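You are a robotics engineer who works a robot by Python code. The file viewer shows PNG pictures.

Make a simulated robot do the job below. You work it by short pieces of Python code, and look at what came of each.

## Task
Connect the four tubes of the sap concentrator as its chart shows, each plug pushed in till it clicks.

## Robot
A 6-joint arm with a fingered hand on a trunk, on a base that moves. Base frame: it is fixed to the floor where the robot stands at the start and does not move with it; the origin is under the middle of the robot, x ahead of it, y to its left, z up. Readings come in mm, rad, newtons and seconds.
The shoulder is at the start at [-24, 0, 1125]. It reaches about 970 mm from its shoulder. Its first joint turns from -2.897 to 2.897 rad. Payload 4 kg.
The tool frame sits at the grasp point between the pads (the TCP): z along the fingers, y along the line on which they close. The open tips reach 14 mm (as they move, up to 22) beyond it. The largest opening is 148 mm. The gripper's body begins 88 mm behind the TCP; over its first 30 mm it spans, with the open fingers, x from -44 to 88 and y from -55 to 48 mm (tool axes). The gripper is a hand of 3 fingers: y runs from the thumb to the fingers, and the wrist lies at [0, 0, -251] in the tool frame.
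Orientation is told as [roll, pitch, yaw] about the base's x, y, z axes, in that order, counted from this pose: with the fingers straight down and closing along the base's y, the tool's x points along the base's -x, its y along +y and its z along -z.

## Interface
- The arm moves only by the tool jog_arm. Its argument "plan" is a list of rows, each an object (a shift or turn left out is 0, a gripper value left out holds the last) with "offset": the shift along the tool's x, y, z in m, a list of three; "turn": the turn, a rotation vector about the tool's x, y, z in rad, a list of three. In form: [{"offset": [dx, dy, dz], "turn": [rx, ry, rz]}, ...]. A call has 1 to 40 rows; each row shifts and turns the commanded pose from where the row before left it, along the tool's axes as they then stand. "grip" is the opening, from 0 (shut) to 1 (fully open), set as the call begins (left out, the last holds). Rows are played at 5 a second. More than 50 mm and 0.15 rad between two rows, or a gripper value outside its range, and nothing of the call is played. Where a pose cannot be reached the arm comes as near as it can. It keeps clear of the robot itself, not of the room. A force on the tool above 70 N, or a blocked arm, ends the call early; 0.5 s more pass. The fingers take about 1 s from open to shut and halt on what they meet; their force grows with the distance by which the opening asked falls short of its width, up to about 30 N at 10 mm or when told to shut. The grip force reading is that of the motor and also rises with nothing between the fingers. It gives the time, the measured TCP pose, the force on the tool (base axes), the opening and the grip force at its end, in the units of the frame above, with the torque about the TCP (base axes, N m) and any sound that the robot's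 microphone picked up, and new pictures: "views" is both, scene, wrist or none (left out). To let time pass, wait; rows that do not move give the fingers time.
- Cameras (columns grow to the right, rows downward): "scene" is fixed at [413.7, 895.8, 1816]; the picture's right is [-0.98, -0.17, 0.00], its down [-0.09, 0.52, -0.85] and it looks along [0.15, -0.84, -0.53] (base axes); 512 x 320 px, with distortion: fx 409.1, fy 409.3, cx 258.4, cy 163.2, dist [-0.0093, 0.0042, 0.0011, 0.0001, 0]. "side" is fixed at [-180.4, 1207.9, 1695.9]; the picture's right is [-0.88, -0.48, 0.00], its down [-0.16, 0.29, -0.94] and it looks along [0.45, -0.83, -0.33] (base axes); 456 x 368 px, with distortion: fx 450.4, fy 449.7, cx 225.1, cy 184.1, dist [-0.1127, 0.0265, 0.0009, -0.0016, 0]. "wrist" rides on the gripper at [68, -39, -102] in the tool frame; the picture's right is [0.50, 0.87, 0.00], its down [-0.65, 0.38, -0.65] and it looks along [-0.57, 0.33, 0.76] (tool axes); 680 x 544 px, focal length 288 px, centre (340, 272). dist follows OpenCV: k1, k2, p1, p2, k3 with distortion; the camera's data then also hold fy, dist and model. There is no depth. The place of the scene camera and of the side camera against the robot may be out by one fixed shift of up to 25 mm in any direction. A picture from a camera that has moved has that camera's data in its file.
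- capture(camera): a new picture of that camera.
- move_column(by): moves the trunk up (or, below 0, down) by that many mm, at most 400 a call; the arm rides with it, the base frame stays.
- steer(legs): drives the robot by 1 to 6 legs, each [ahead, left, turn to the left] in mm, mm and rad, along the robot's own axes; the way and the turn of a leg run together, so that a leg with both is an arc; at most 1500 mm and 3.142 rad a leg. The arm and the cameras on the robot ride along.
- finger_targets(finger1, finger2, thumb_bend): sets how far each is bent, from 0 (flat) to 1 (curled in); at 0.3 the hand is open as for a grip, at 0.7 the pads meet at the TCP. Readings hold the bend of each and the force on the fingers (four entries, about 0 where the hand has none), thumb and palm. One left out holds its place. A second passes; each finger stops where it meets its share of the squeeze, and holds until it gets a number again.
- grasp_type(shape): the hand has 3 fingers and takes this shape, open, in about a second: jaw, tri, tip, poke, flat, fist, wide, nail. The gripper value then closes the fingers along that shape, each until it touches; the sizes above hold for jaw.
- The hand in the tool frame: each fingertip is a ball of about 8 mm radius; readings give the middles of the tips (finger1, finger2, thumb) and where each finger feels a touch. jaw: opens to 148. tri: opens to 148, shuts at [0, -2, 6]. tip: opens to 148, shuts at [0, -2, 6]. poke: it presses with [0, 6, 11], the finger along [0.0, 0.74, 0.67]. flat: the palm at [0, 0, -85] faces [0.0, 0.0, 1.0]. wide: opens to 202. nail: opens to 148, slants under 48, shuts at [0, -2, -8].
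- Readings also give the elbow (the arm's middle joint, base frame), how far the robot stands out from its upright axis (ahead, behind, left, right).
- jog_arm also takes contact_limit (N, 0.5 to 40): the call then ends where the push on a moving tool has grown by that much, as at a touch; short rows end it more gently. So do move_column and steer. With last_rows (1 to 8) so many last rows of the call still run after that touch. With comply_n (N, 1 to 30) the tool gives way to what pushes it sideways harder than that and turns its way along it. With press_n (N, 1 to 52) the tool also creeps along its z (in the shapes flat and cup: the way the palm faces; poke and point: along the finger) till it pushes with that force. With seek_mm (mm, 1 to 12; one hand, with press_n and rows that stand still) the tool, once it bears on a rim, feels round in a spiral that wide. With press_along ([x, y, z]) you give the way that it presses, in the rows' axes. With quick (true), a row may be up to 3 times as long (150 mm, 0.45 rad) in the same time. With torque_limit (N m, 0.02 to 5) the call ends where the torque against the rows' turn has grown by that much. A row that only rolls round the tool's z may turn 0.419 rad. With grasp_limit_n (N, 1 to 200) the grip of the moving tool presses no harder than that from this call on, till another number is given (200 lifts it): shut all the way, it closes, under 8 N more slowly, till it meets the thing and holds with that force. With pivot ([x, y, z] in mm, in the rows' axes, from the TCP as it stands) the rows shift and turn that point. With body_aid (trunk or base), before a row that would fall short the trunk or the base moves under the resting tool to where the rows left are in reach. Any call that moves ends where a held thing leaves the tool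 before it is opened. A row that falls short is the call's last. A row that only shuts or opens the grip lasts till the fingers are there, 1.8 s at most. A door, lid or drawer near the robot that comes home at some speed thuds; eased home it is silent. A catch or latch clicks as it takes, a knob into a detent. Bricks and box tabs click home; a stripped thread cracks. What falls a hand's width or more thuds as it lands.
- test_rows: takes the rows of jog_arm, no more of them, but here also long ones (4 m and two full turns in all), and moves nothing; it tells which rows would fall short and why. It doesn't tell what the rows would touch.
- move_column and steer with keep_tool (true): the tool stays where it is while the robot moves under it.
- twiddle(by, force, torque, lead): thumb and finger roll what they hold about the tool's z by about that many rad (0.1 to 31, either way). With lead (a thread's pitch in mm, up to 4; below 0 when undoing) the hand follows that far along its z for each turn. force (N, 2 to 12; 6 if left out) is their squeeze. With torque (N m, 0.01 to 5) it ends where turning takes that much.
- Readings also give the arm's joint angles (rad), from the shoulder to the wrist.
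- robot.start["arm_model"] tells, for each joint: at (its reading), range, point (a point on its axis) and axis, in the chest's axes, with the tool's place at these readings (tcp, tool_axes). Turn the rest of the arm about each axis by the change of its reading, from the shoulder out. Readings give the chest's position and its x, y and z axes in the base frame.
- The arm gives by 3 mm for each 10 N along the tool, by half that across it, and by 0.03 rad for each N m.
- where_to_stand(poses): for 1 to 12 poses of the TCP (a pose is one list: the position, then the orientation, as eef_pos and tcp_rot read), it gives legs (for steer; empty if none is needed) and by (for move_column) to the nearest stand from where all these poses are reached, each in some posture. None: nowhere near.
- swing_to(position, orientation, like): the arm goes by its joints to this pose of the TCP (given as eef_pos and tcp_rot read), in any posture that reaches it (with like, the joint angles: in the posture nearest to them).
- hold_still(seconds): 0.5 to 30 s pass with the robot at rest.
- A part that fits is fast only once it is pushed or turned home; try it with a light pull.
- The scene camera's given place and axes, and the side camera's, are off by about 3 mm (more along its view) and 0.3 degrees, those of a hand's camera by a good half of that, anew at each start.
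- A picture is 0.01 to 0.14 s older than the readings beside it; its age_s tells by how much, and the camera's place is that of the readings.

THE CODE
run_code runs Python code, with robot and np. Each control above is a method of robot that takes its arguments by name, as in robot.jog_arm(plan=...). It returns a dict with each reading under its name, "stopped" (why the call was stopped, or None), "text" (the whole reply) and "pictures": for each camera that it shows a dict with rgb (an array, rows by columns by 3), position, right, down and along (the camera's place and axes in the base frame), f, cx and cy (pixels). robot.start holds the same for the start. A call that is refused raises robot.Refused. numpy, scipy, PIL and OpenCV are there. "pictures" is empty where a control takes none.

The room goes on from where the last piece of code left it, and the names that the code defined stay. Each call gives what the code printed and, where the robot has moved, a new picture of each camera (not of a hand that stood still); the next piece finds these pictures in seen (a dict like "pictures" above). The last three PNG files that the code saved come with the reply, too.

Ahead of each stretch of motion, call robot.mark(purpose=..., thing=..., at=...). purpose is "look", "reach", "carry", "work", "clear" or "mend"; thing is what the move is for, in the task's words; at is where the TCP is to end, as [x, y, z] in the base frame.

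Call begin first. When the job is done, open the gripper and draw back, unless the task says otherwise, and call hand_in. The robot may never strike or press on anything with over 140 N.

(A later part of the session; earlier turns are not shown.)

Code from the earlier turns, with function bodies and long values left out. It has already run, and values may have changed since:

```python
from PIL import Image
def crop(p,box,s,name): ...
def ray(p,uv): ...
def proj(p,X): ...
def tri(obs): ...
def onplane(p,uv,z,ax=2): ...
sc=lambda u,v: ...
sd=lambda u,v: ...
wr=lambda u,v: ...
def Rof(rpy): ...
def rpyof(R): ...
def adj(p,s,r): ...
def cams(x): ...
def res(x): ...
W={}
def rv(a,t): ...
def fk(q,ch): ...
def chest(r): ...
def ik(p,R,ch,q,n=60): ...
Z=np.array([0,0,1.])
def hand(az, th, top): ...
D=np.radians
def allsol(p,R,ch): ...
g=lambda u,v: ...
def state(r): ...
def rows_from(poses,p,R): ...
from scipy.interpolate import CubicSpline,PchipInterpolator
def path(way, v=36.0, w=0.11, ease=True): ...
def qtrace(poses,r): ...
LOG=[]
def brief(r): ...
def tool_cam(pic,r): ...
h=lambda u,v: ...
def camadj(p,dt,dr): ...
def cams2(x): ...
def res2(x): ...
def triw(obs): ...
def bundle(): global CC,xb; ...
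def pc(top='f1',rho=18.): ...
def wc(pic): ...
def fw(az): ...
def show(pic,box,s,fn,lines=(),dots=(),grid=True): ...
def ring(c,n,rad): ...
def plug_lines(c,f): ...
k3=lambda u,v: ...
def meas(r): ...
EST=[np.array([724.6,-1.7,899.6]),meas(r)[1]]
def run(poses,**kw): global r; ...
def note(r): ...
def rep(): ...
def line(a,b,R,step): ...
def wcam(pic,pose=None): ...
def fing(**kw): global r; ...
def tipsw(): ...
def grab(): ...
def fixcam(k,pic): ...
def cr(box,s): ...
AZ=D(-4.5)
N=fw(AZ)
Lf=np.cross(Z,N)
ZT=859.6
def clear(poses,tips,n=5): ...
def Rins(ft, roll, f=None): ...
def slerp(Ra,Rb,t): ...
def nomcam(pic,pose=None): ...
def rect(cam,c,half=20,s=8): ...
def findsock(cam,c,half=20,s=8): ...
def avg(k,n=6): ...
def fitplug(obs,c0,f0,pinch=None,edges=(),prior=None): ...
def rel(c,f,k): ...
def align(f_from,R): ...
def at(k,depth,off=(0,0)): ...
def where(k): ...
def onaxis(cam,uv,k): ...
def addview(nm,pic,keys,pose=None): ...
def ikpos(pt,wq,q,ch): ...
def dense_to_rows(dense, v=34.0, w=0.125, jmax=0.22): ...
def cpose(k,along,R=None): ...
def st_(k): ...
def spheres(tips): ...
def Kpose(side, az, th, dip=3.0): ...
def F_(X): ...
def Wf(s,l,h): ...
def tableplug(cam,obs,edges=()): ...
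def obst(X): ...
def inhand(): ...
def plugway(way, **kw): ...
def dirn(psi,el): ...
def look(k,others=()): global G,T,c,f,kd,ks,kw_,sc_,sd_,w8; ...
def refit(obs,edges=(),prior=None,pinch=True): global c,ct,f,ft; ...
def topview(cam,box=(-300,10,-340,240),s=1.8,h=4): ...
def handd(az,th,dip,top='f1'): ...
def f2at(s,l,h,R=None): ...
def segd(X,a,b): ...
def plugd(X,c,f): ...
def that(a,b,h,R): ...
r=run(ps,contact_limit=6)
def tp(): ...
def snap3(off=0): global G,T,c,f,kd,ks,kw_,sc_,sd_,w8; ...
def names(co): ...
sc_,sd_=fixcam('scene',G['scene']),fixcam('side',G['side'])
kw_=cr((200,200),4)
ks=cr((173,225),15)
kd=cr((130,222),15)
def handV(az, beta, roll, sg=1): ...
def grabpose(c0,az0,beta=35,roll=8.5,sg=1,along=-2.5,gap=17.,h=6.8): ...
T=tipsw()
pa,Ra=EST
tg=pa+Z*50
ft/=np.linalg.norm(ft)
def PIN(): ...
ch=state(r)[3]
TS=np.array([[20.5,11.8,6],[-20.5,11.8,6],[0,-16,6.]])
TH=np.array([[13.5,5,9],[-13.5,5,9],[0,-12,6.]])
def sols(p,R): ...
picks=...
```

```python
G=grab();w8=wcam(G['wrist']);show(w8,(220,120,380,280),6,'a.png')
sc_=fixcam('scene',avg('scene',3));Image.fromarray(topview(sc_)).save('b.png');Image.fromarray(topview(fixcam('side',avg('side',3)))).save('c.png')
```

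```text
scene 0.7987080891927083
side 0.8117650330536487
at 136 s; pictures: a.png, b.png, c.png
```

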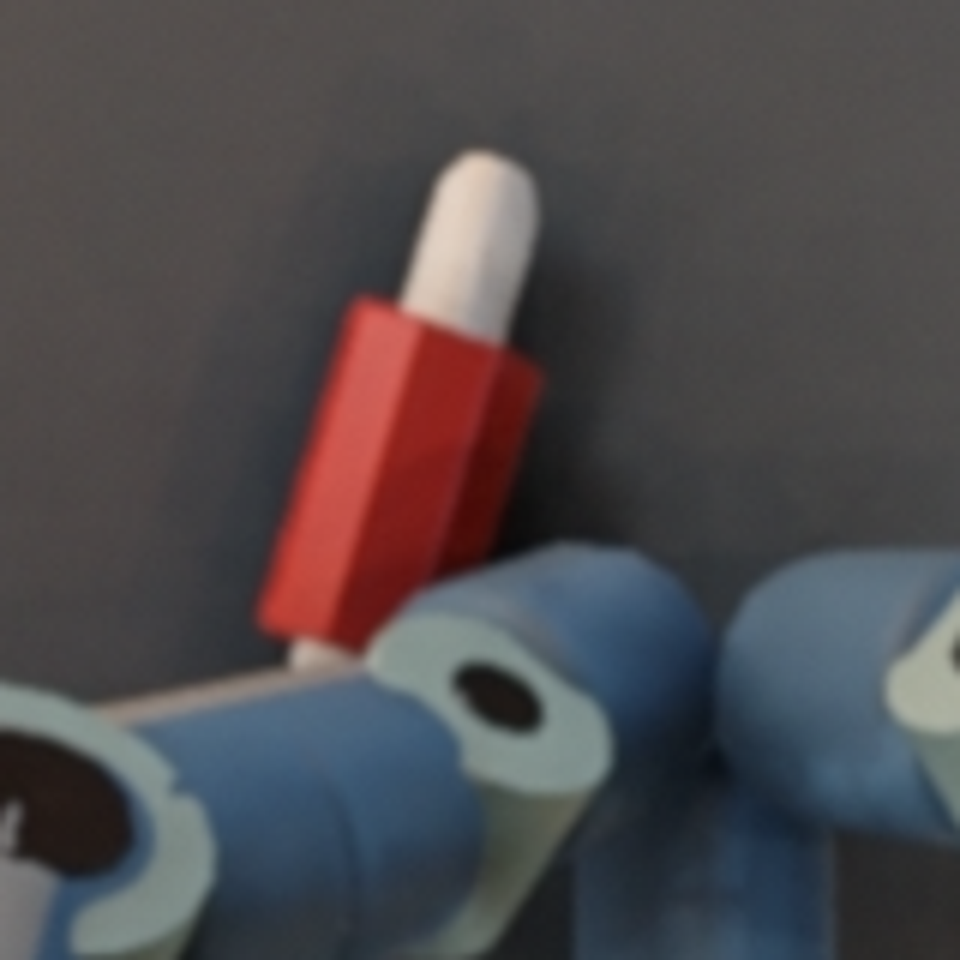

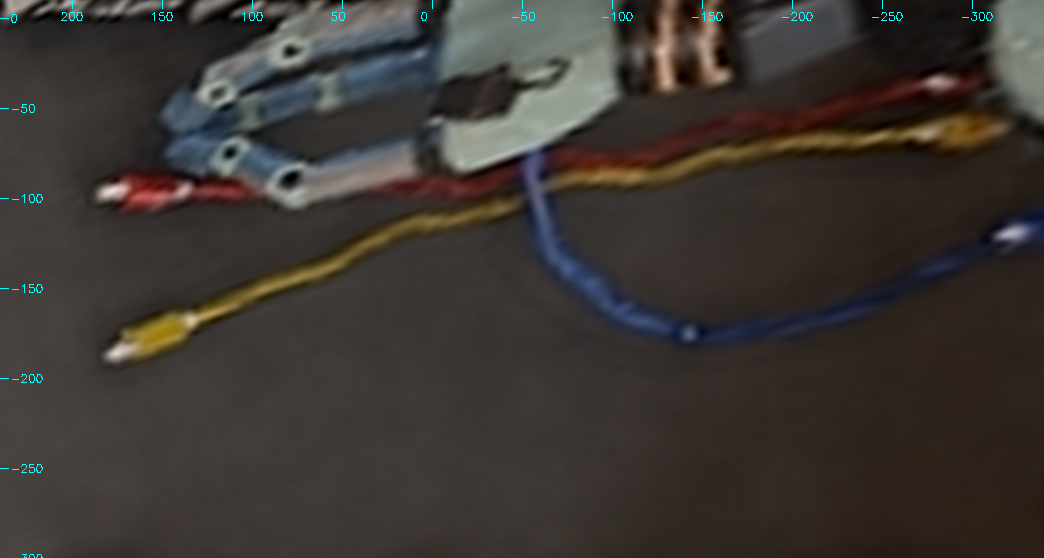

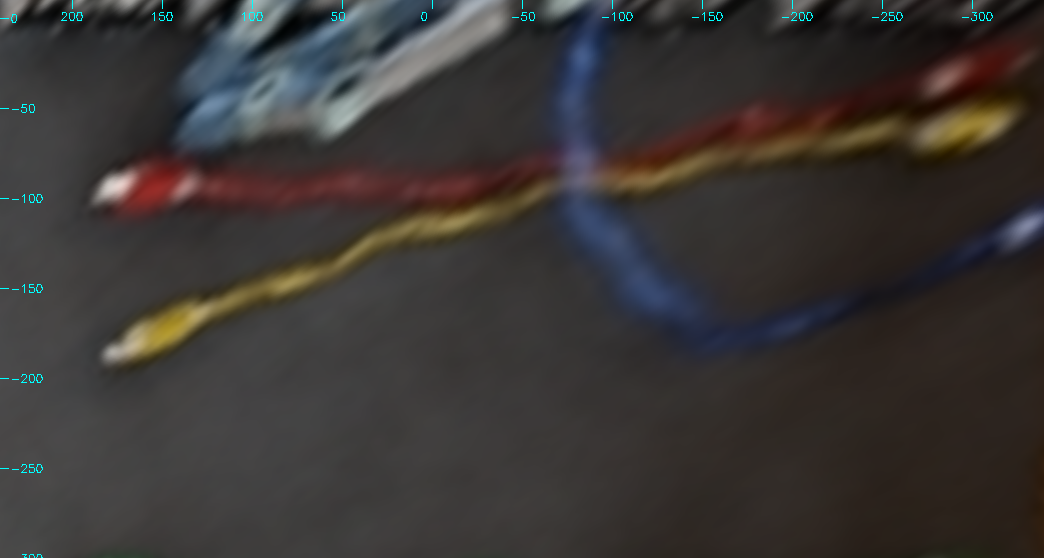

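```python
k_=cr((220,120),6)
c0,az0=tableplug(w8,[(k_(480,205),'ball'),(k_(452,330),'front'),(k_(338,650),'rear')],edges=[(k_(358,295),7.6),(k_(257,622),7.6),(k_(545,378),7.6)])
def pickpose(c0,az0,th=50,along=-3.,h=7.0,top='t',dip=0):
    R=handd(az0,D(th),dip,top);p=c0+fw(az0)*along-R@[0,8.,6.5];p[2]=ZT+h-(R@[0,11.8,6])[2]
    return p,R
def wristpath(way_p,q_end,n=200,qmid=None,lag=0):
    # TCP along way_p (first point = now), wrist joints straight (or through qmid) to q_end
    p,R,q,ch=state(r);q=ik(EST[0],EST[1],ch,q)[0]
    d=np.r_[0,np.cumsum([np.linalg.norm(b-a) for a,b in zip(way_p[0],way_p[0][1:])])];u=way_p[1] if way_p[1] is not None else d/d[-1]
    ps=PchipInterpolator(u,np.array(way_p[0]))
    qs=PchipInterpolator([0]+[a for a,_ in (qmid or [])]+[1],np.array([q[3:]]+[b for _,b in (qmid or [])]+[q_end]))
    out=[]
    for t in np.linspace(0,1,n):
        q=ikpos(ps(t),qs(t),q,ch);pp_,RR=fk(q,ch)[:2];out.append((pp_,RR,q.copy()))
    return out
pg,Rg=pickpose(c0,az0);ph=pg+Z*24-fw(az0)*6
qe=[q for q in allsol(ph,Rg,ch) if q[2]>0 and q[4]>0][0];print(qe)
pa=EST[0];print(F_(pa),F_(ph))
dn=wristpath(([pa,Wf(-100,150,60),Wf(-125,150,72),Wf(-112,152,60),ph],[0,.2,.5,.8,1]),qe[3:],qmid=[(.25,[-1.5,-.3,2.55]),(.45,[-.6,0,2.15]),(.7,[.45,.35,1.45])])
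poses=dense_to_rows(dn,jmax=.25);print(len(poses),clear(poses,TS))
for p_,R_ in poses: print(F_(p_).round(0),F_(p_+R_@[0,0,-251]).round(0),clear([(p_,R_)],TS,2))
```

```text
plug [-98.13 162.28   7.4 ] heading off the panel normal 90.3 res [ 1.71  0.33 -0.55  1.28  2.08 -0.61 -0.36 -0.71  1.4   0.4 ]
[-0.02  0.96  1.19  1.05  1.07  1.03]
[-71.02 146.59  30.77] [-98.07 153.44  43.9 ]
21 [('table', (8.5, 'f2tip')), ('box', (26.0, 'cam')), ('white', (27.1, 'cam')), ('plug mwat', (53.1, 'f1palm')), ('black', (54.0, 'f1pip'))]
[-74. 147.  34.] [-103.    3.  237.] [('table', (8.5, 'f2tip')), ('box', (36.4, 'f1pip'))]
[-79. 148.  40.] [-123.    1.  239.] [('table', (14.2, 'f2tip')), ('box', (41.6, 'f1pip'))]
[-86. 149.  48.] [-151.    3.  241.] [('table', (21.8, 'f2tip')), ('box', (49.3, 'f1pip'))]
[-93. 150.  54.] [-178.    9.  244.] [('table', (28.4, 'f2tip')), ('box', (57.5, 'f1pip'))]
[-99. 150.  59.] [-202.   20.  248.] [('table', (33.4, 'f2tip')), ('box', (65.2, 'f1pip'))]
[-105.  150.   63.] [-223.   34.  251.] [('table', (36.7, 'f2tip')), ('box', (71.8, 'f1mid'))]
[-111.  150.   66.] [-240.   48.  255.] [('table', (39.6, 'f2tip')), ('box', (77.5, 'f1mid'))]
[-116.  150.   68.] [-251.   61.  260.] [('table', (41.9, 'f2tip')), ('box', (82.5, 'f1mid'))]
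[-120.  150.   70.] [-258.   74.  266.] [('table', (43.7, 'f2tip')), ('box', (86.6, 'f1dip'))]
[-124.  150.   72.] [-260.   86.  273.] [('table', (45.2, 'f2tip')), ('box', (89.4, 'f1mid'))]
[-125.  150.   72.] [-255.   94.  279.] [('table', (45.8, 'f2tip')), ('box', (89.7, 'f1mid'))]
[-124.  150.   71.] [-246.   95.  284.] [('table', (45.4, 'f2tip')), ('box', (87.5, 'f1pip'))]
[-123.  151.   70.] [-232.   91.  288.] [('table', (44.0, 'f2tip')), ('box', (82.9, 'f1pip'))]
[-119.  151.   67.] [-214.   80.  288.] [('table', (41.6, 'f2tip')), ('box', (76.5, 'f1pip'))]
[-116.  152.   63.] [-193.   64.  286.] [('table', (38.7, 'f2tip')), ('box', (69.5, 'f1pip'))]
[-112.  152.   60.] [-173.   44.  279.] [('table', (36.1, 'f2tip')), ('box', (63.5, 'f1pip'))]
[-109.  152.   57.] [-154.   23.  267.] [('table', (33.4, 'f2tip')), ('box', (58.0, 'f1pip'))]
[-106.  153.   53.] [-136.    1.  251.] [('table', (30.2, 'f2tip')), ('box', (52.4, 'f1pip'))]
[-102.  153.   49.] [-118.  -20.  230.] [('table', (26.5, 'f2tip')), ('white', (40.5, 'cam'))]
[-99. 153.  46.] [-104.  -33.  214.] [('table', (23.5, 'f2tip')), ('white', (31.2, 'cam'))]
[-98. 153.  44.] [-97. -39. 205.] [('table', (22.0, 'f2tip')), ('box', (26.0, 'cam'))]
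at 136 s; pictures: none, as the robot has not moved
```

```python
robot.mark(purpose='mend',thing='red tube plug (take it between the two fingers)',at=[float(x) for x in ph])
run(poses+[poses[-1]],grip=.21);tp();rep()
G=grab();w8=wcam(G['wrist']);T=tipsw();show(w8,(240,130,440,330),5,'a.png',plug_lines(c0,fw(az0)),dots=list(T))
```

```text
[[-78.2, 151.0, 30.8], [-119.4, 150.1, 31.4], [-97.9, 172.6, 58.9]] [0.1, 0.5, -0.1] [0.62, 0.61, 0.62] [0.0, 0.0, 0.0, 0.0, 0.0, 0.0] [[19.5, 11.6, 7.1], [-21.7, 11.5, 6.1], [0.0, -23.9, 5.5]] []
{'stopped': None, 'eef_pos': [756.0, 16.4, 904.5], 'tcp_rot': [-0.87, 0.004, 3.067], 'wrist_force': [0.1, 0.5, -0.1], 'moment': [0.0, -0.02, 0.04], 'finger_gap': 30.4, 'grip_force': 0.2, 'bend': [0.62, 0.61, 0.62], 'finger forces': [0.0, 0.0, 0.0, 0.0, 0.0, 0.0], 'fingertips': [[19.5, 11.6, 7.1], [-21.7, 11.5, 6.1], [0.0, -23.9, 5.5]], 'joint angles': [-0.023, 0.96, 0.0, 1.196, 1.047, 1.066, 1.023]}
[]
EST [755.34  16.04 903.59] meas [755.55  15.66 903.81]
at 140 s; pictures: scene, wrist, side, a.png
```

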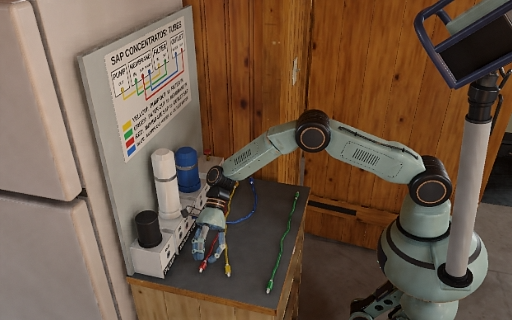

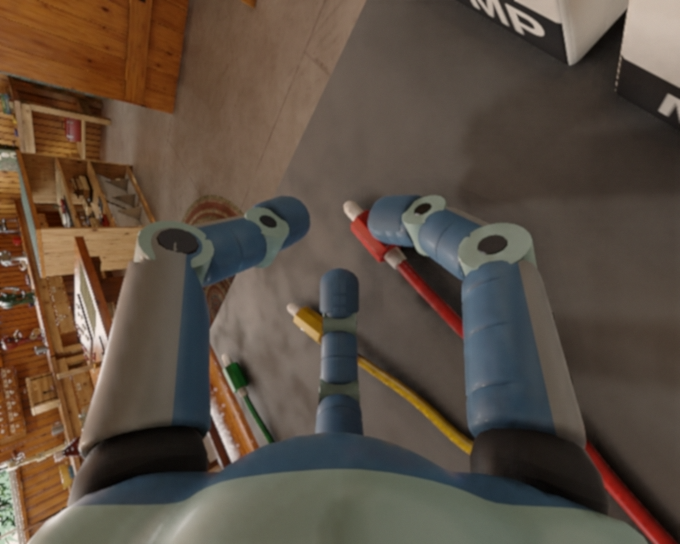

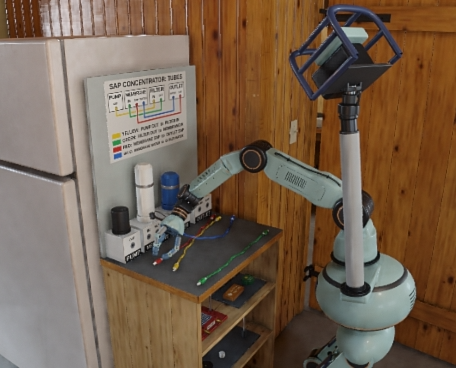

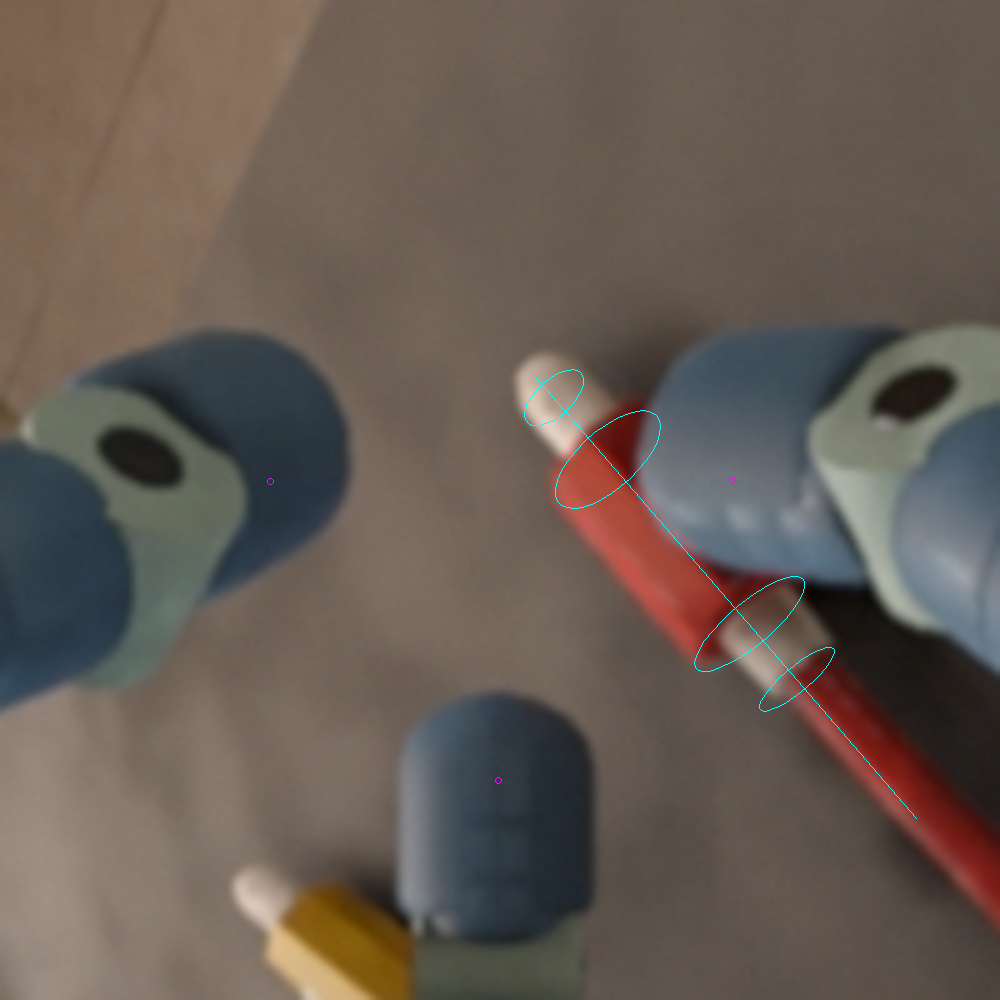

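```python
k_=cr((240,130),5)
c0,az0=tableplug(w8,[(k_(549,385),'ball'),(k_(796,668),'collar')],edges=[(k_(549,478),7.6),(k_(700,662),7.6)])
pg,Rg=pickpose(c0,az0,h=4.5,along=-3)
poses=path([tuple(EST),(pg+Z*8,Rg),(pg,Rg)],v=7,w=.05)
robot.mark(purpose='reach',thing='red tube plug',at=[float(x) for x in pg])
run(poses+[poses[-1]]);EST[:]=[pg,Rg];tp()
G=grab();w8=wcam(G['wrist'],meas(r));T=tipsw();show(w8,(240,130,440,330),5,'a.png',plug_lines(c0,fw(az0)),dots=list(T))
print('along',(T-c0)@fw(az0),'across',(T-c0)@np.cross(fw(az0),Z))
```

```text
plug [-97.21 163.64   7.4 ] heading off the panel normal 90.1 res [ 0.63 -0.23 -0.04 -0.22 -0.42 -0.   -0.5 ]
[[-78.1, 157.2, 8.8], [-118.7, 159.3, 9.4], [-97.9, 179.4, 34.9]] [-0.8, -0.9, 6.8] [0.62, 0.62, 0.62] [2.6, 3.4, 0.0, 0.1, 0.0, 0.1] [[19.5, 10.5, 5.4], [-21.0, 8.4, 6.7], [0.0, -23.9, 5.5]] ['touch: [[22.9, 16.1, 10.4], [-22.8, 15.8, 10.8], -]']
along [-6.47 -4.24 15.73] across [ 19.04 -21.47  -0.66]
at 142 s; pictures: scene, wrist, side, a.png
```

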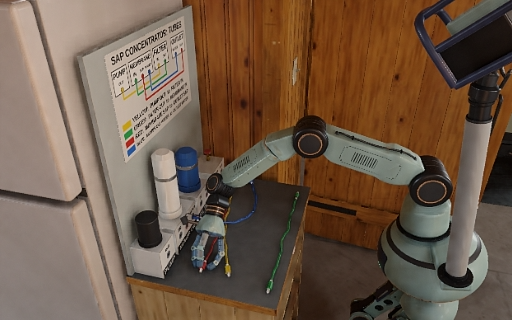

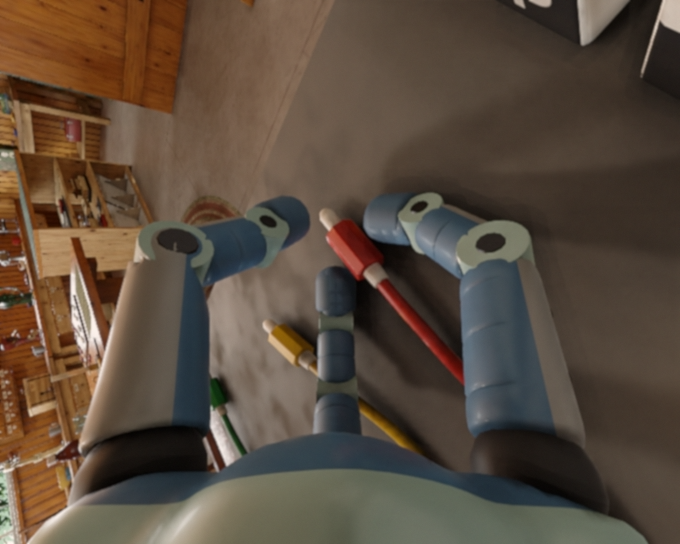

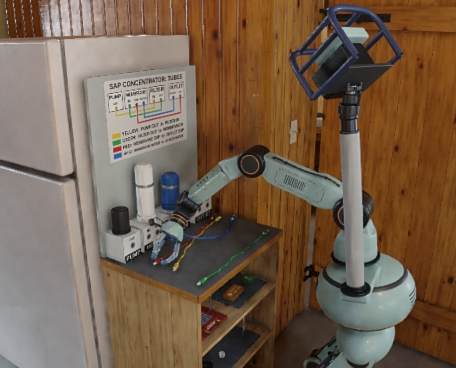

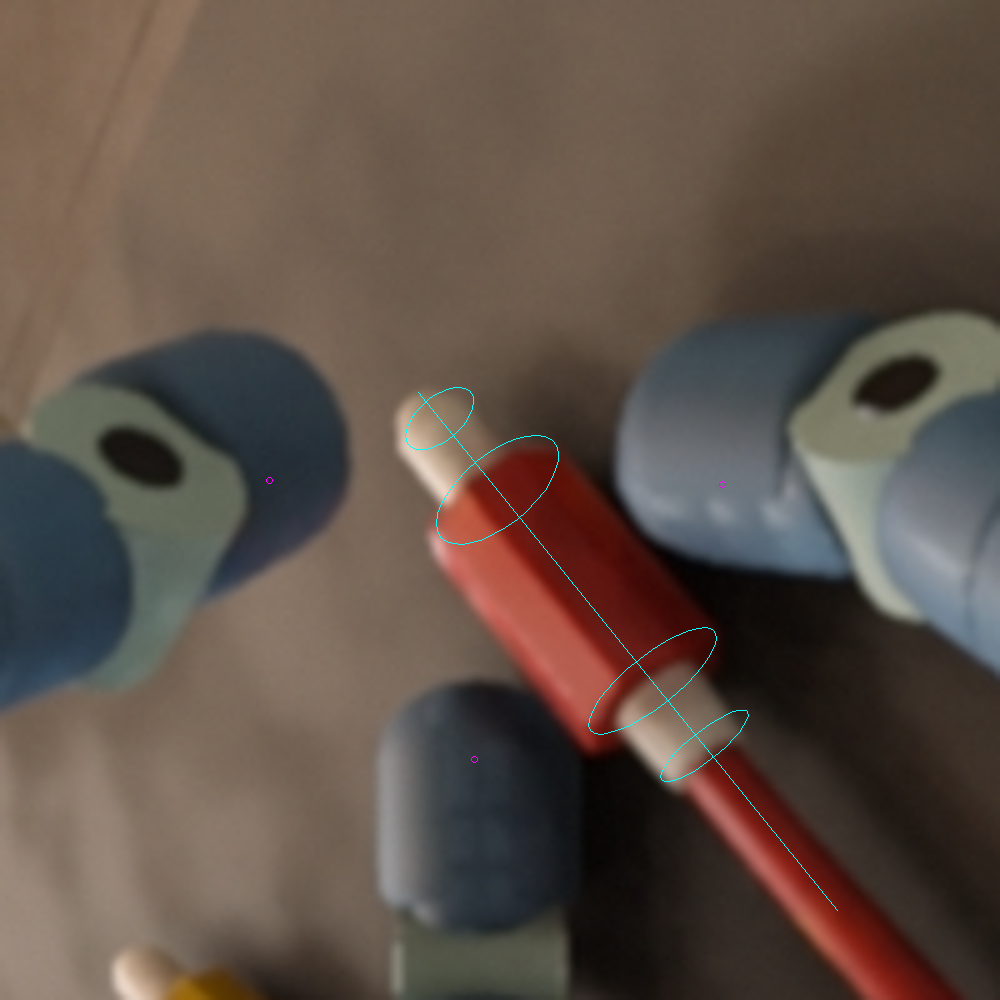

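```python
fing(finger1=.70,finger2=.70);tp()
G=grab();w8=wcam(G['wrist'],meas(r));T=tipsw();show(w8,(240,130,440,330),5,'a.png',plug_lines(c0,fw(az0)),dots=list(T))
print('along',(T-c0)@fw(az0),'across',(T-c0)@np.cross(fw(az0),Z))
```

```text
[[-82.4, 162.2, 9.6], [-112.7, 162.5, 8.6], [-97.7, 179.5, 35.2]] [0.1, -0.7, 7.8] [0.64, 0.64, 0.62] [3.7, 4.8, 0.0, 0.0, 0.0, 0.1] [[15.1, 6.9, 8.7], [-15.2, 7.2, 9.6], [0.0, -23.9, 5.5]] ['mean force: [-0.02, -1.03, 5.31]', 'touch: [[11.1, 10.0, 15.0], [-11.3, 9.8, 15.8], -]']
along [-1.49 -1.07 15.82] across [ 14.85 -15.44  -0.46]
at 144 s; pictures: scene, wrist, side, a.png
```

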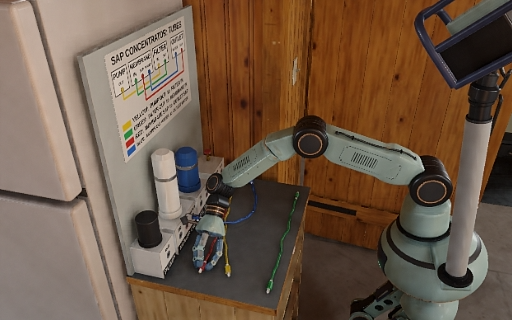

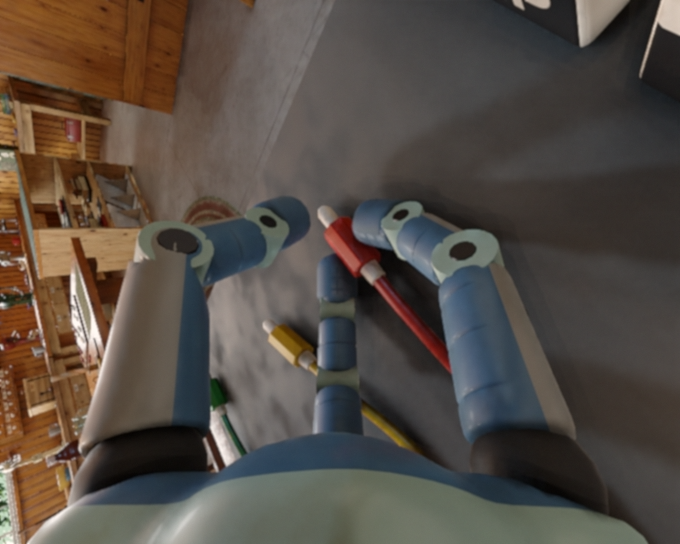

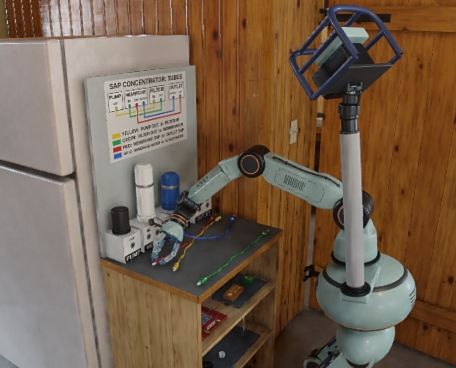

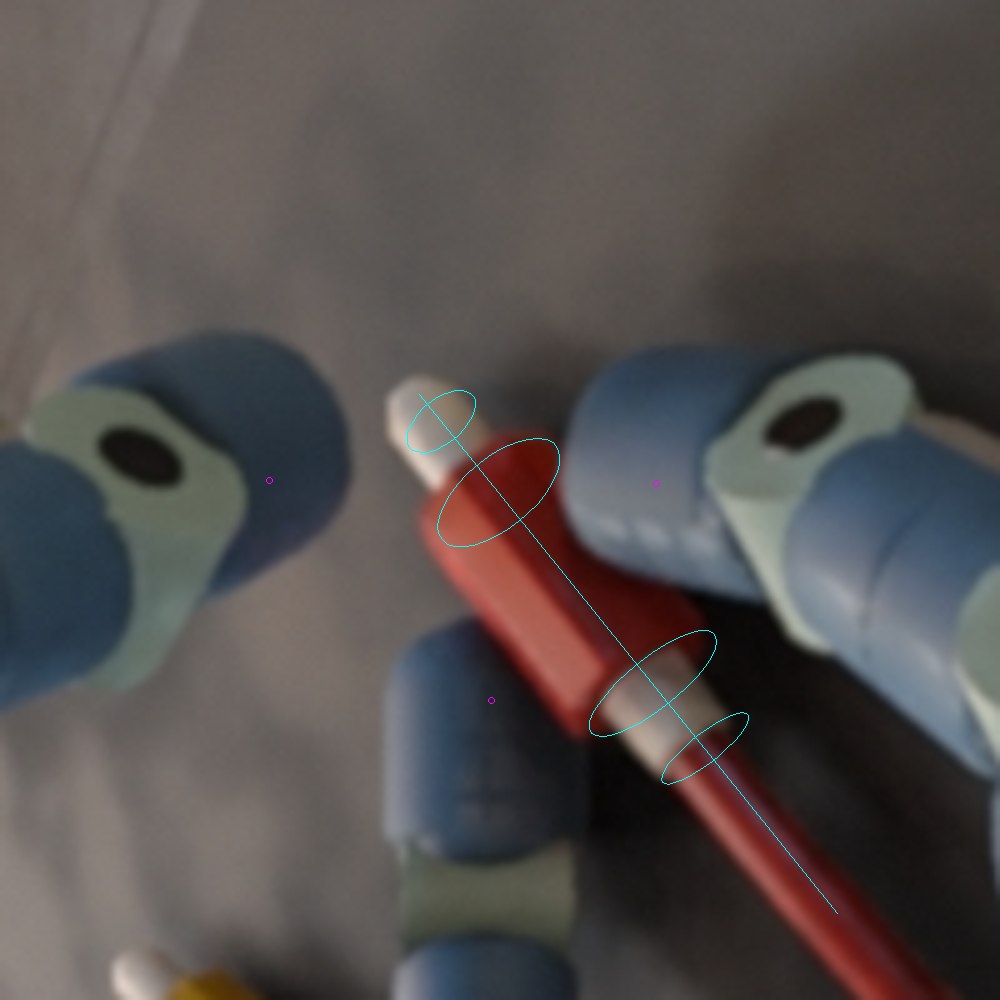

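```python
fing(finger1=.76,finger2=.76);tp()
G=grab();w8=wcam(G['wrist'],meas(r));T=tipsw();show(w8,(240,130,440,330),5,'a.png',plug_lines(c0,fw(az0)),dots=list(T))
print('along',(T-c0)@fw(az0),'across',(T-c0)@np.cross(fw(az0),Z))
```

```text
[[-84.8, 164.3, 11.1], [-110.8, 164.2, 11.0], [-97.7, 180.2, 32.0]] [-0.3, -0.2, -0.9] [0.67, 0.67, 0.62] [9.9, 10.0, 0.1, 0.1, 0.0, 0.0] [[12.8, 2.4, 6.9], [-13.2, 2.4, 6.8], [0.0, -23.9, 5.5]] ['mean force: [0.05, -0.37, 1.88]', 'touch: [[8.0, 3.2, 7.0], [-8.5, 2.7, 8.1], -]']
along [ 0.65  0.55 16.54] across [ 12.43 -13.57  -0.49]
at 145 s; pictures: scene, wrist, side, a.png
```

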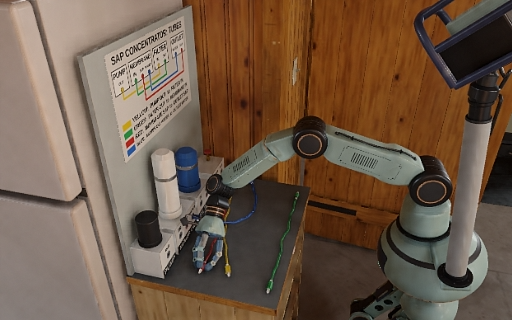

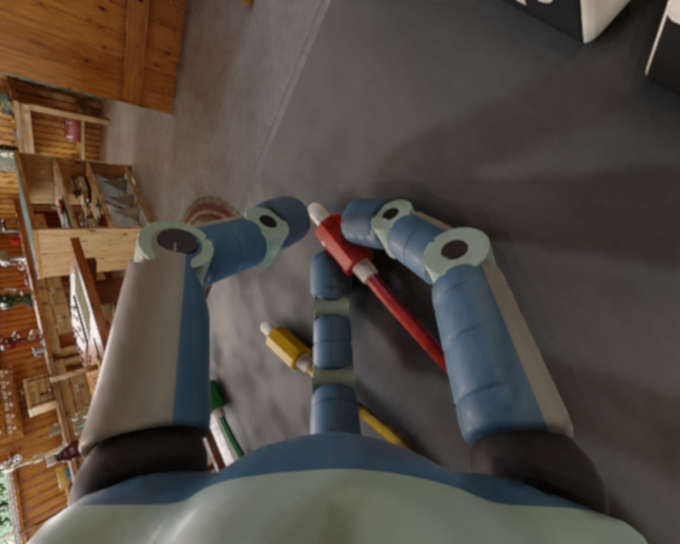

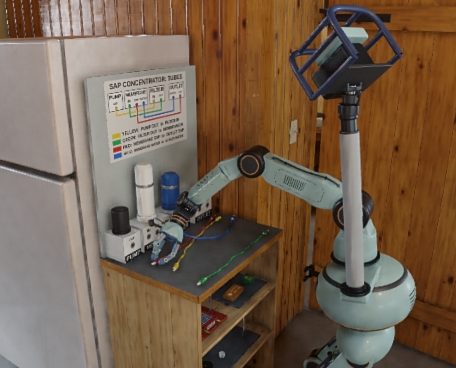

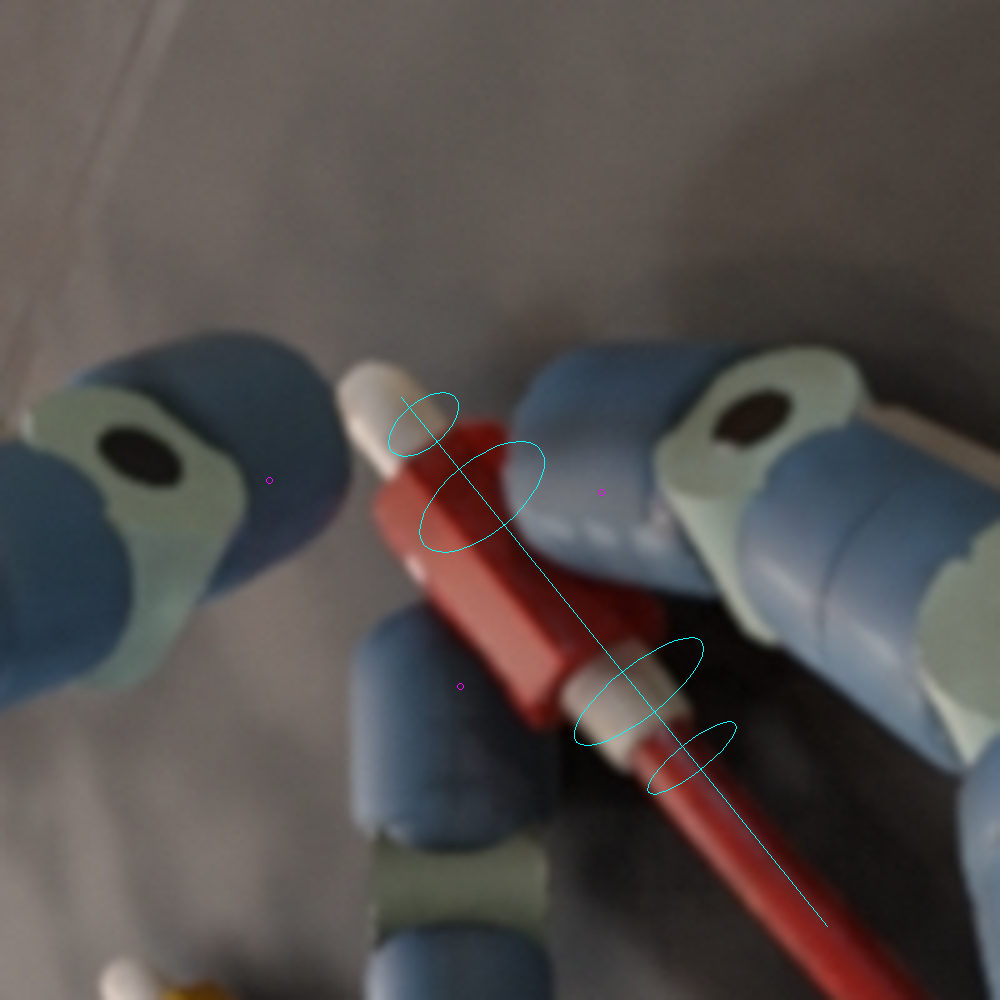

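```python
pa,Ra=EST;tg=pa+Z*48-N*6
robot.mark(purpose='carry',thing='red tube plug',at=[float(x) for x in tg])
run([(pa+(tg-pa)*h,Ra) for h in (.07,.2,.4,.63,.83,.95,1)]);tp()
ft=np.array([0,-np.cos(D(50)),np.sin(D(50))]);ct=np.array([0,3,7.5])+3*ft
def PIN(): return T[:2]
snap3()
```

```text
[[-89.7, 164.7, 60.3], [-116.0, 164.4, 60.2], [-102.7, 180.5, 81.2]] [0.1, 0.3, -0.7] [0.67, 0.67, 0.62] [10.0, 10.0, 0.0, 0.0, 0.1, 0.0] [[12.8, 2.4, 6.9], [-13.5, 2.5, 6.8], [0.0, -23.9, 5.5]] ['touch: [[7.8, 2.7, 7.0], [-8.4, 2.8, 8.0], -]']
scene 0.88026123046875
side 0.8138507500635647
at 146 s; pictures: scene, wrist, side, a.png, b.png, c.png
```

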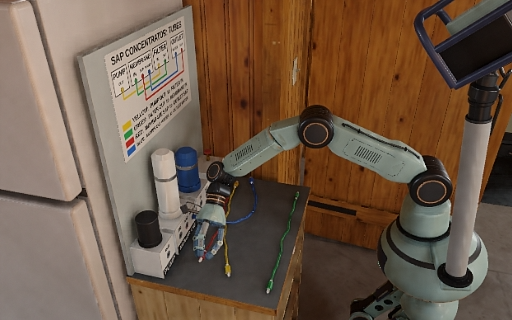

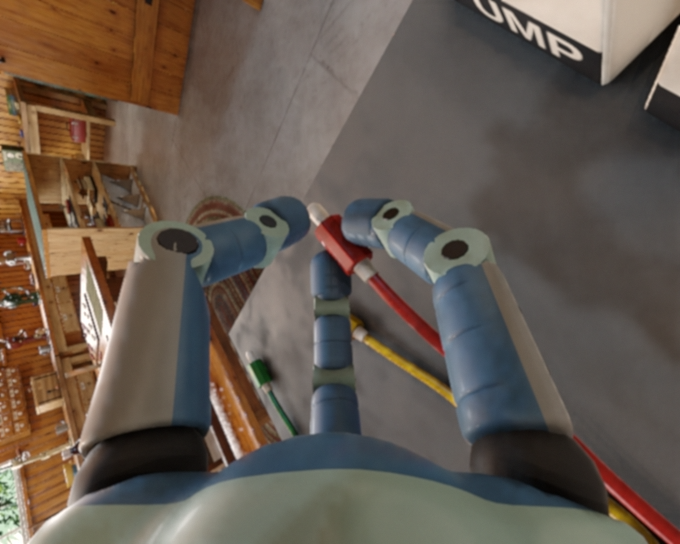

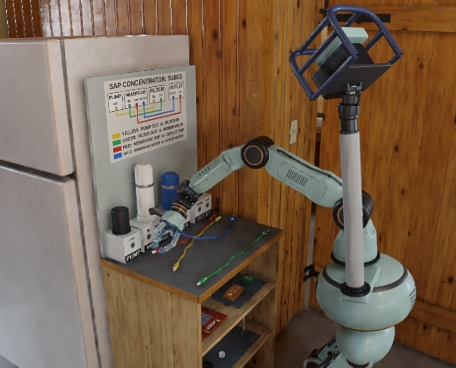

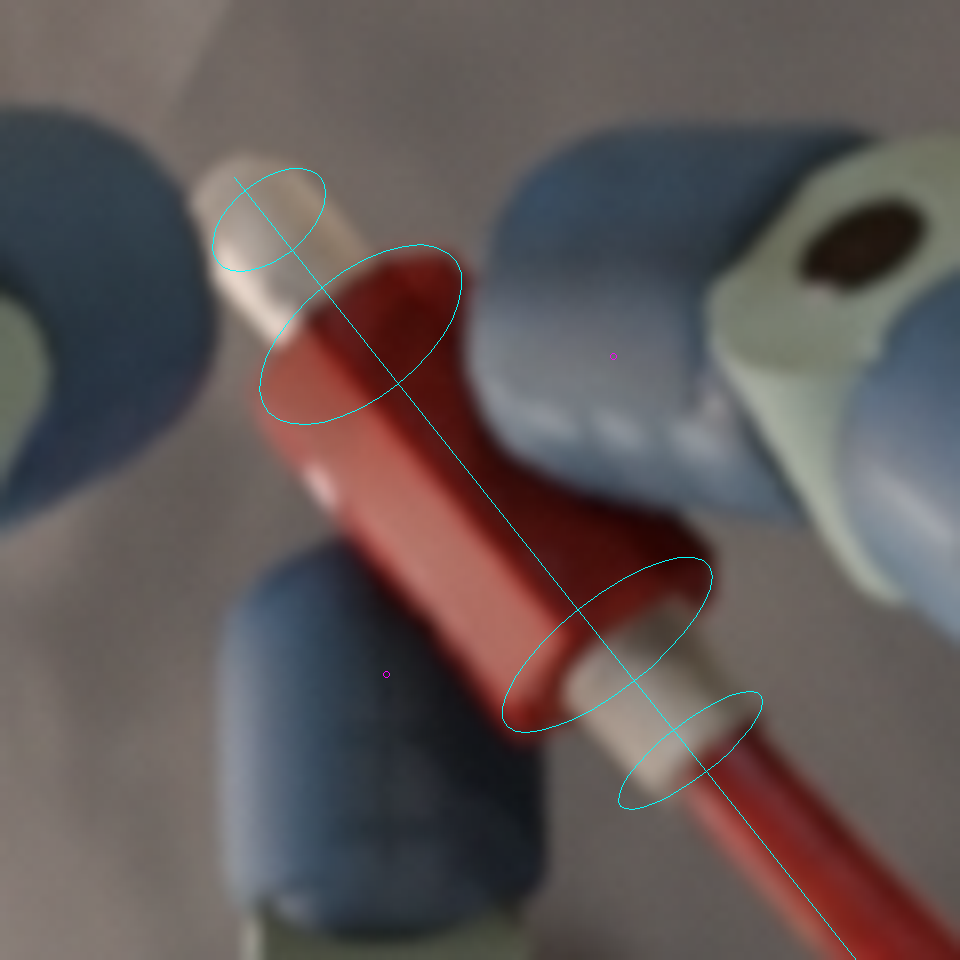

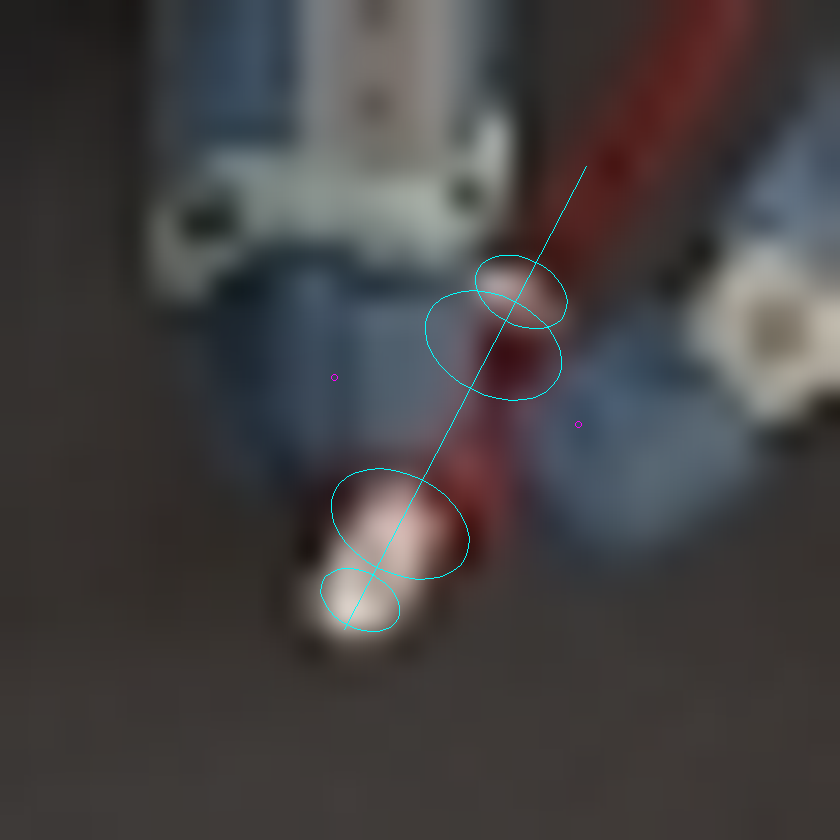

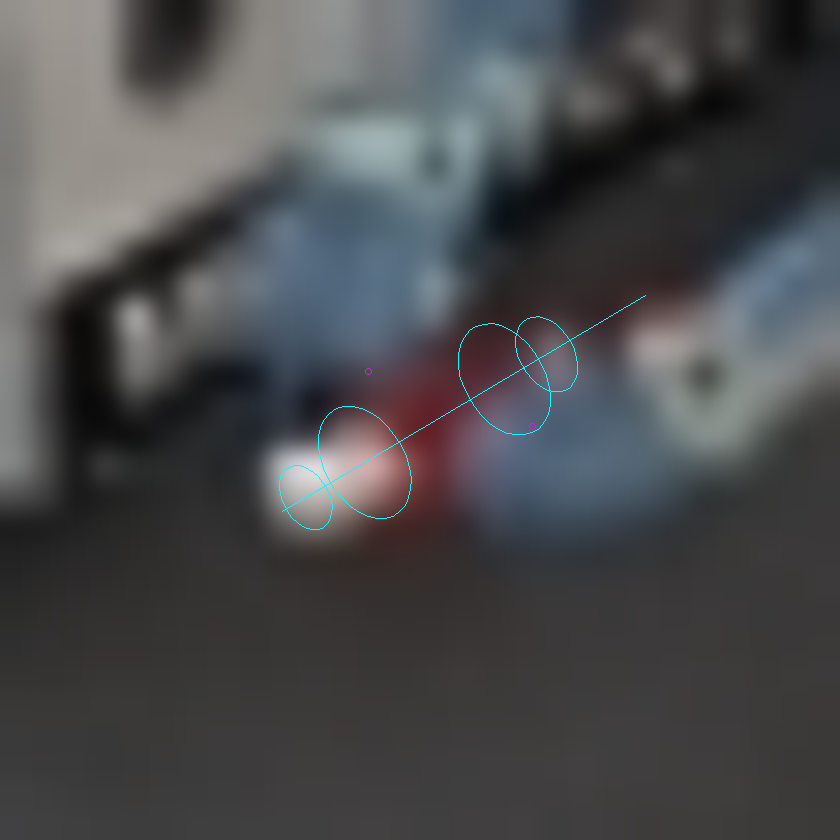

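```python
refit([(w8,kw_(258,213),'ball',.5),(w8,kw_(362,340),'front',.8),(w8,kw_(615,648),'rear',.6),(w8,kw_(703,752),'collar',.5),(sc_,ks(358,600),'ball',.5),(sd_,kd(305,492),'ball',.5)],edges=[(w8,kw_(256,410),7.5,.4),(w8,kw_(515,742),7.5,.4),(w8,kw_(717,555),7.5,.4),(w8,kw_(455,255),7.5,.4)])
print('theta',np.degrees(np.arctan2(ft[2],-ft[1])))
Ri=Rins(ft,D(-25));pe=at('msap',-14)
qe=[q for q in allsol(pe,Ri,ch) if q[2]>0 and q[4]<0][0];print(qe)
pa=EST[0];print(F_(pa),F_(pe))
TH=np.array([[13,2.5,7],[-13,2.5,7],[0,-23,6.]])
dn=wristpath(([pa,Wf(-108,135,72),Wf(-100,85,72),Wf(-78,56,66),pe],[0,.25,.55,.8,1]),qe[3:],qmid=[(.45,[1.2,0.05,1.45]),(.85,qe[3:]+[-.02,.04,-.02])])
poses=dense_to_rows(dn,v=20,w=.1,jmax=.16);print(len(poses),clear(poses,TH))
for p_,R_ in poses:
    f_=R_@ft;print(F_(p_+R_@ct).round(0),np.degrees([np.arctan2(f_@Lf,f_@N),np.arcsin(f_[2])]).round(0),clear([(p_,R_)],TH,2))
```

```text
plug [751.53  30.75 918.19] az 85.0 el 2.8 sd [0.53 0.49 0.87] [0.86 1.29] res [ 0.32  0.64 -0.74 -0.88 -0.17 -0.44  0.03  0.43 -0.15 -0.6  -0.15 -0.25  0.03  0.48  0.29 -0.2   0.6   0.08  0.9   0.09]
tool [0.1  1.07 9.83] [ 0.01 -0.68  0.73] along [-2.8 -3.3] off-chord 1.8
theta 47.16519656384052
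[-0.35  0.75  1.63  1.42 -0.64  1.7 ]
[-103.01  160.83   65.73] [-48.57  53.6   66.15]
20 [('box', (19.5, 'thtip')), ('plug mwat', (20.5, 'f1dip')), ('tube blue', (23.1, 'f1dip')), ('white', (29.2, 'thtip')), ('table', (44.3, 'f2dip'))]
[-103.  167.   59.] [88.  2.] [('white', (36.1, 'cam')), ('box', (49.5, 'cam'))]
[-104.  164.   60.] [84.  0.] [('white', (37.8, 'cam')), ('table', (51.5, 'f1tip'))]
[-105.  160.   61.] [79. -2.] [('white', (40.9, 'cam')), ('table', (52.8, 'f1tip'))]
[-105.  156.   62.] [75. -4.] [('white', (44.7, 'cam')), ('table', (53.9, 'f2tip'))]
[-106.  151.   63.] [70. -6.] [('white', (49.2, 'cam')), ('table', (54.7, 'f2tip'))]
[-105.  145.   63.] [64. -8.] [('white', (54.2, 'cam')), ('table', (55.1, 'f2tip'))]
[-105.  139.   64.] [ 59. -10.] [('table', (55.0, 'f2tip')), ('white', (59.4, 'cam'))]
[-104.  132.   63.] [ 54. -11.] [('table', (54.5, 'f2tip')), ('white', (64.7, 'cam'))]
[-102.  123.   63.] [ 49. -12.] [('table', (54.1, 'f2tip')), ('tube blue', (67.9, 'f1pip'))]
[-101.  114.   63.] [ 43. -12.] [('table', (53.6, 'f2tip')), ('tube blue', (63.6, 'f1pip'))]
[-99. 104.  64.] [ 38. -12.] [('table', (53.1, 'f2tip')), ('tube blue', (59.8, 'f1pip'))]
[-97.  94.  64.] [ 33. -12.] [('table', (52.7, 'f2tip')), ('tube blue', (57.2, 'f1pip'))]
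[-95.  85.  64.] [ 27. -11.] [('table', (52.3, 'f2tip')), ('tube blue', (54.7, 'f1mid'))]
[-92.  78.  63.] [ 22. -10.] [('tube blue', (51.2, 'f1mid')), ('table', (51.3, 'f2tip'))]
[-88.  70.  62.] [17. -9.] [('tube blue', (44.8, 'f1dip')), ('table', (49.5, 'f2tip'))]
[-82.  62.  60.] [12. -7.] [('tube blue', (38.2, 'f1dip')), ('plug mwat', (45.7, 'f1tip'))]
[-75.  55.  59.] [ 7. -5.] [('tube blue', (32.1, 'f1dip')), ('plug mwat', (36.9, 'f1tip'))]
[-62.  51.  59.] [ 3. -2.] [('tube blue', (27.2, 'f1dip')), ('plug mwat', (27.7, 'f1tip'))]
[-49.  50.  59.] [ 0. -1.] [('plug mwat', (22.9, 'f1tip')), ('tube blue', (23.6, 'f1dip'))]
[-42.  50.  59.] [-0.  0.] [('box', (19.5, 'thtip')), ('plug mwat', (20.5, 'f1dip'))]
at 146 s; pictures: none, as the robot has not moved
```

```python
robot.mark(purpose='carry',thing='red tube plug to MEMBRANE SAP',at=[float(x) for x in pe])
run(poses+[poses[-1]]);tp();rep();look('msap',('mwat','min'))
```

```text
[[-46.5, 38.6, 65.9], [-46.1, 60.6, 53.8], [-29.7, 59.1, 78.4]] [0.4, -0.5, -0.4] [0.67, 0.67, 0.62] [9.9, 10.0, 0.1, 0.0, 0.1, 0.1] [[12.8, 2.4, 6.9], [-12.3, 3.0, 8.2], [0.0, -23.9, 5.5]] ['touch: [[8.5, 2.8, 6.9], [-7.7, 3.2, 7.9], -]']
{'stopped': None, 'eef_pos': [795.7, -87.3, 925.8], 'tcp_rot': [-0.817, 0.451, 1.503], 'wrist_force': [0.4, -0.5, -0.4], 'moment': [0.0, -0.02, 0.03], 'finger_gap': 14.4, 'grip_force': 9.8, 'bend': [0.67, 0.67, 0.62], 'finger forces': [9.9, 10.0, 0.1, 0.0, 0.1, 0.1], 'fingertips': [[12.8, 2.4, 6.9], [-12.3, 3.0, 8.2], [0.0, -23.9, 5.5]], 'joint angles': [-0.353, 0.75, 0.0, 1.634, 1.421, -0.648, 1.707]}
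['touch: [[8.5, 2.8, 6.9], [-7.7, 3.2, 7.9], -]']
EST [796.33 -87.39 925.74] meas [795.3  -87.78 925.74]
scene 0.79898681640625
side 0.8131058511314518
msap [ 0.   -1.25  3.43] (53, array([ 1.25, -3.43, 11.7 ]), np.float64(0.04))
mwat [ 0.   -0.44  3.32] (30, array([ 0.44, -3.32, 11.75]), np.float64(0.04))
min None None
at 151 s; pictures: scene, wrist, side, a.png, b.png, c.png
```

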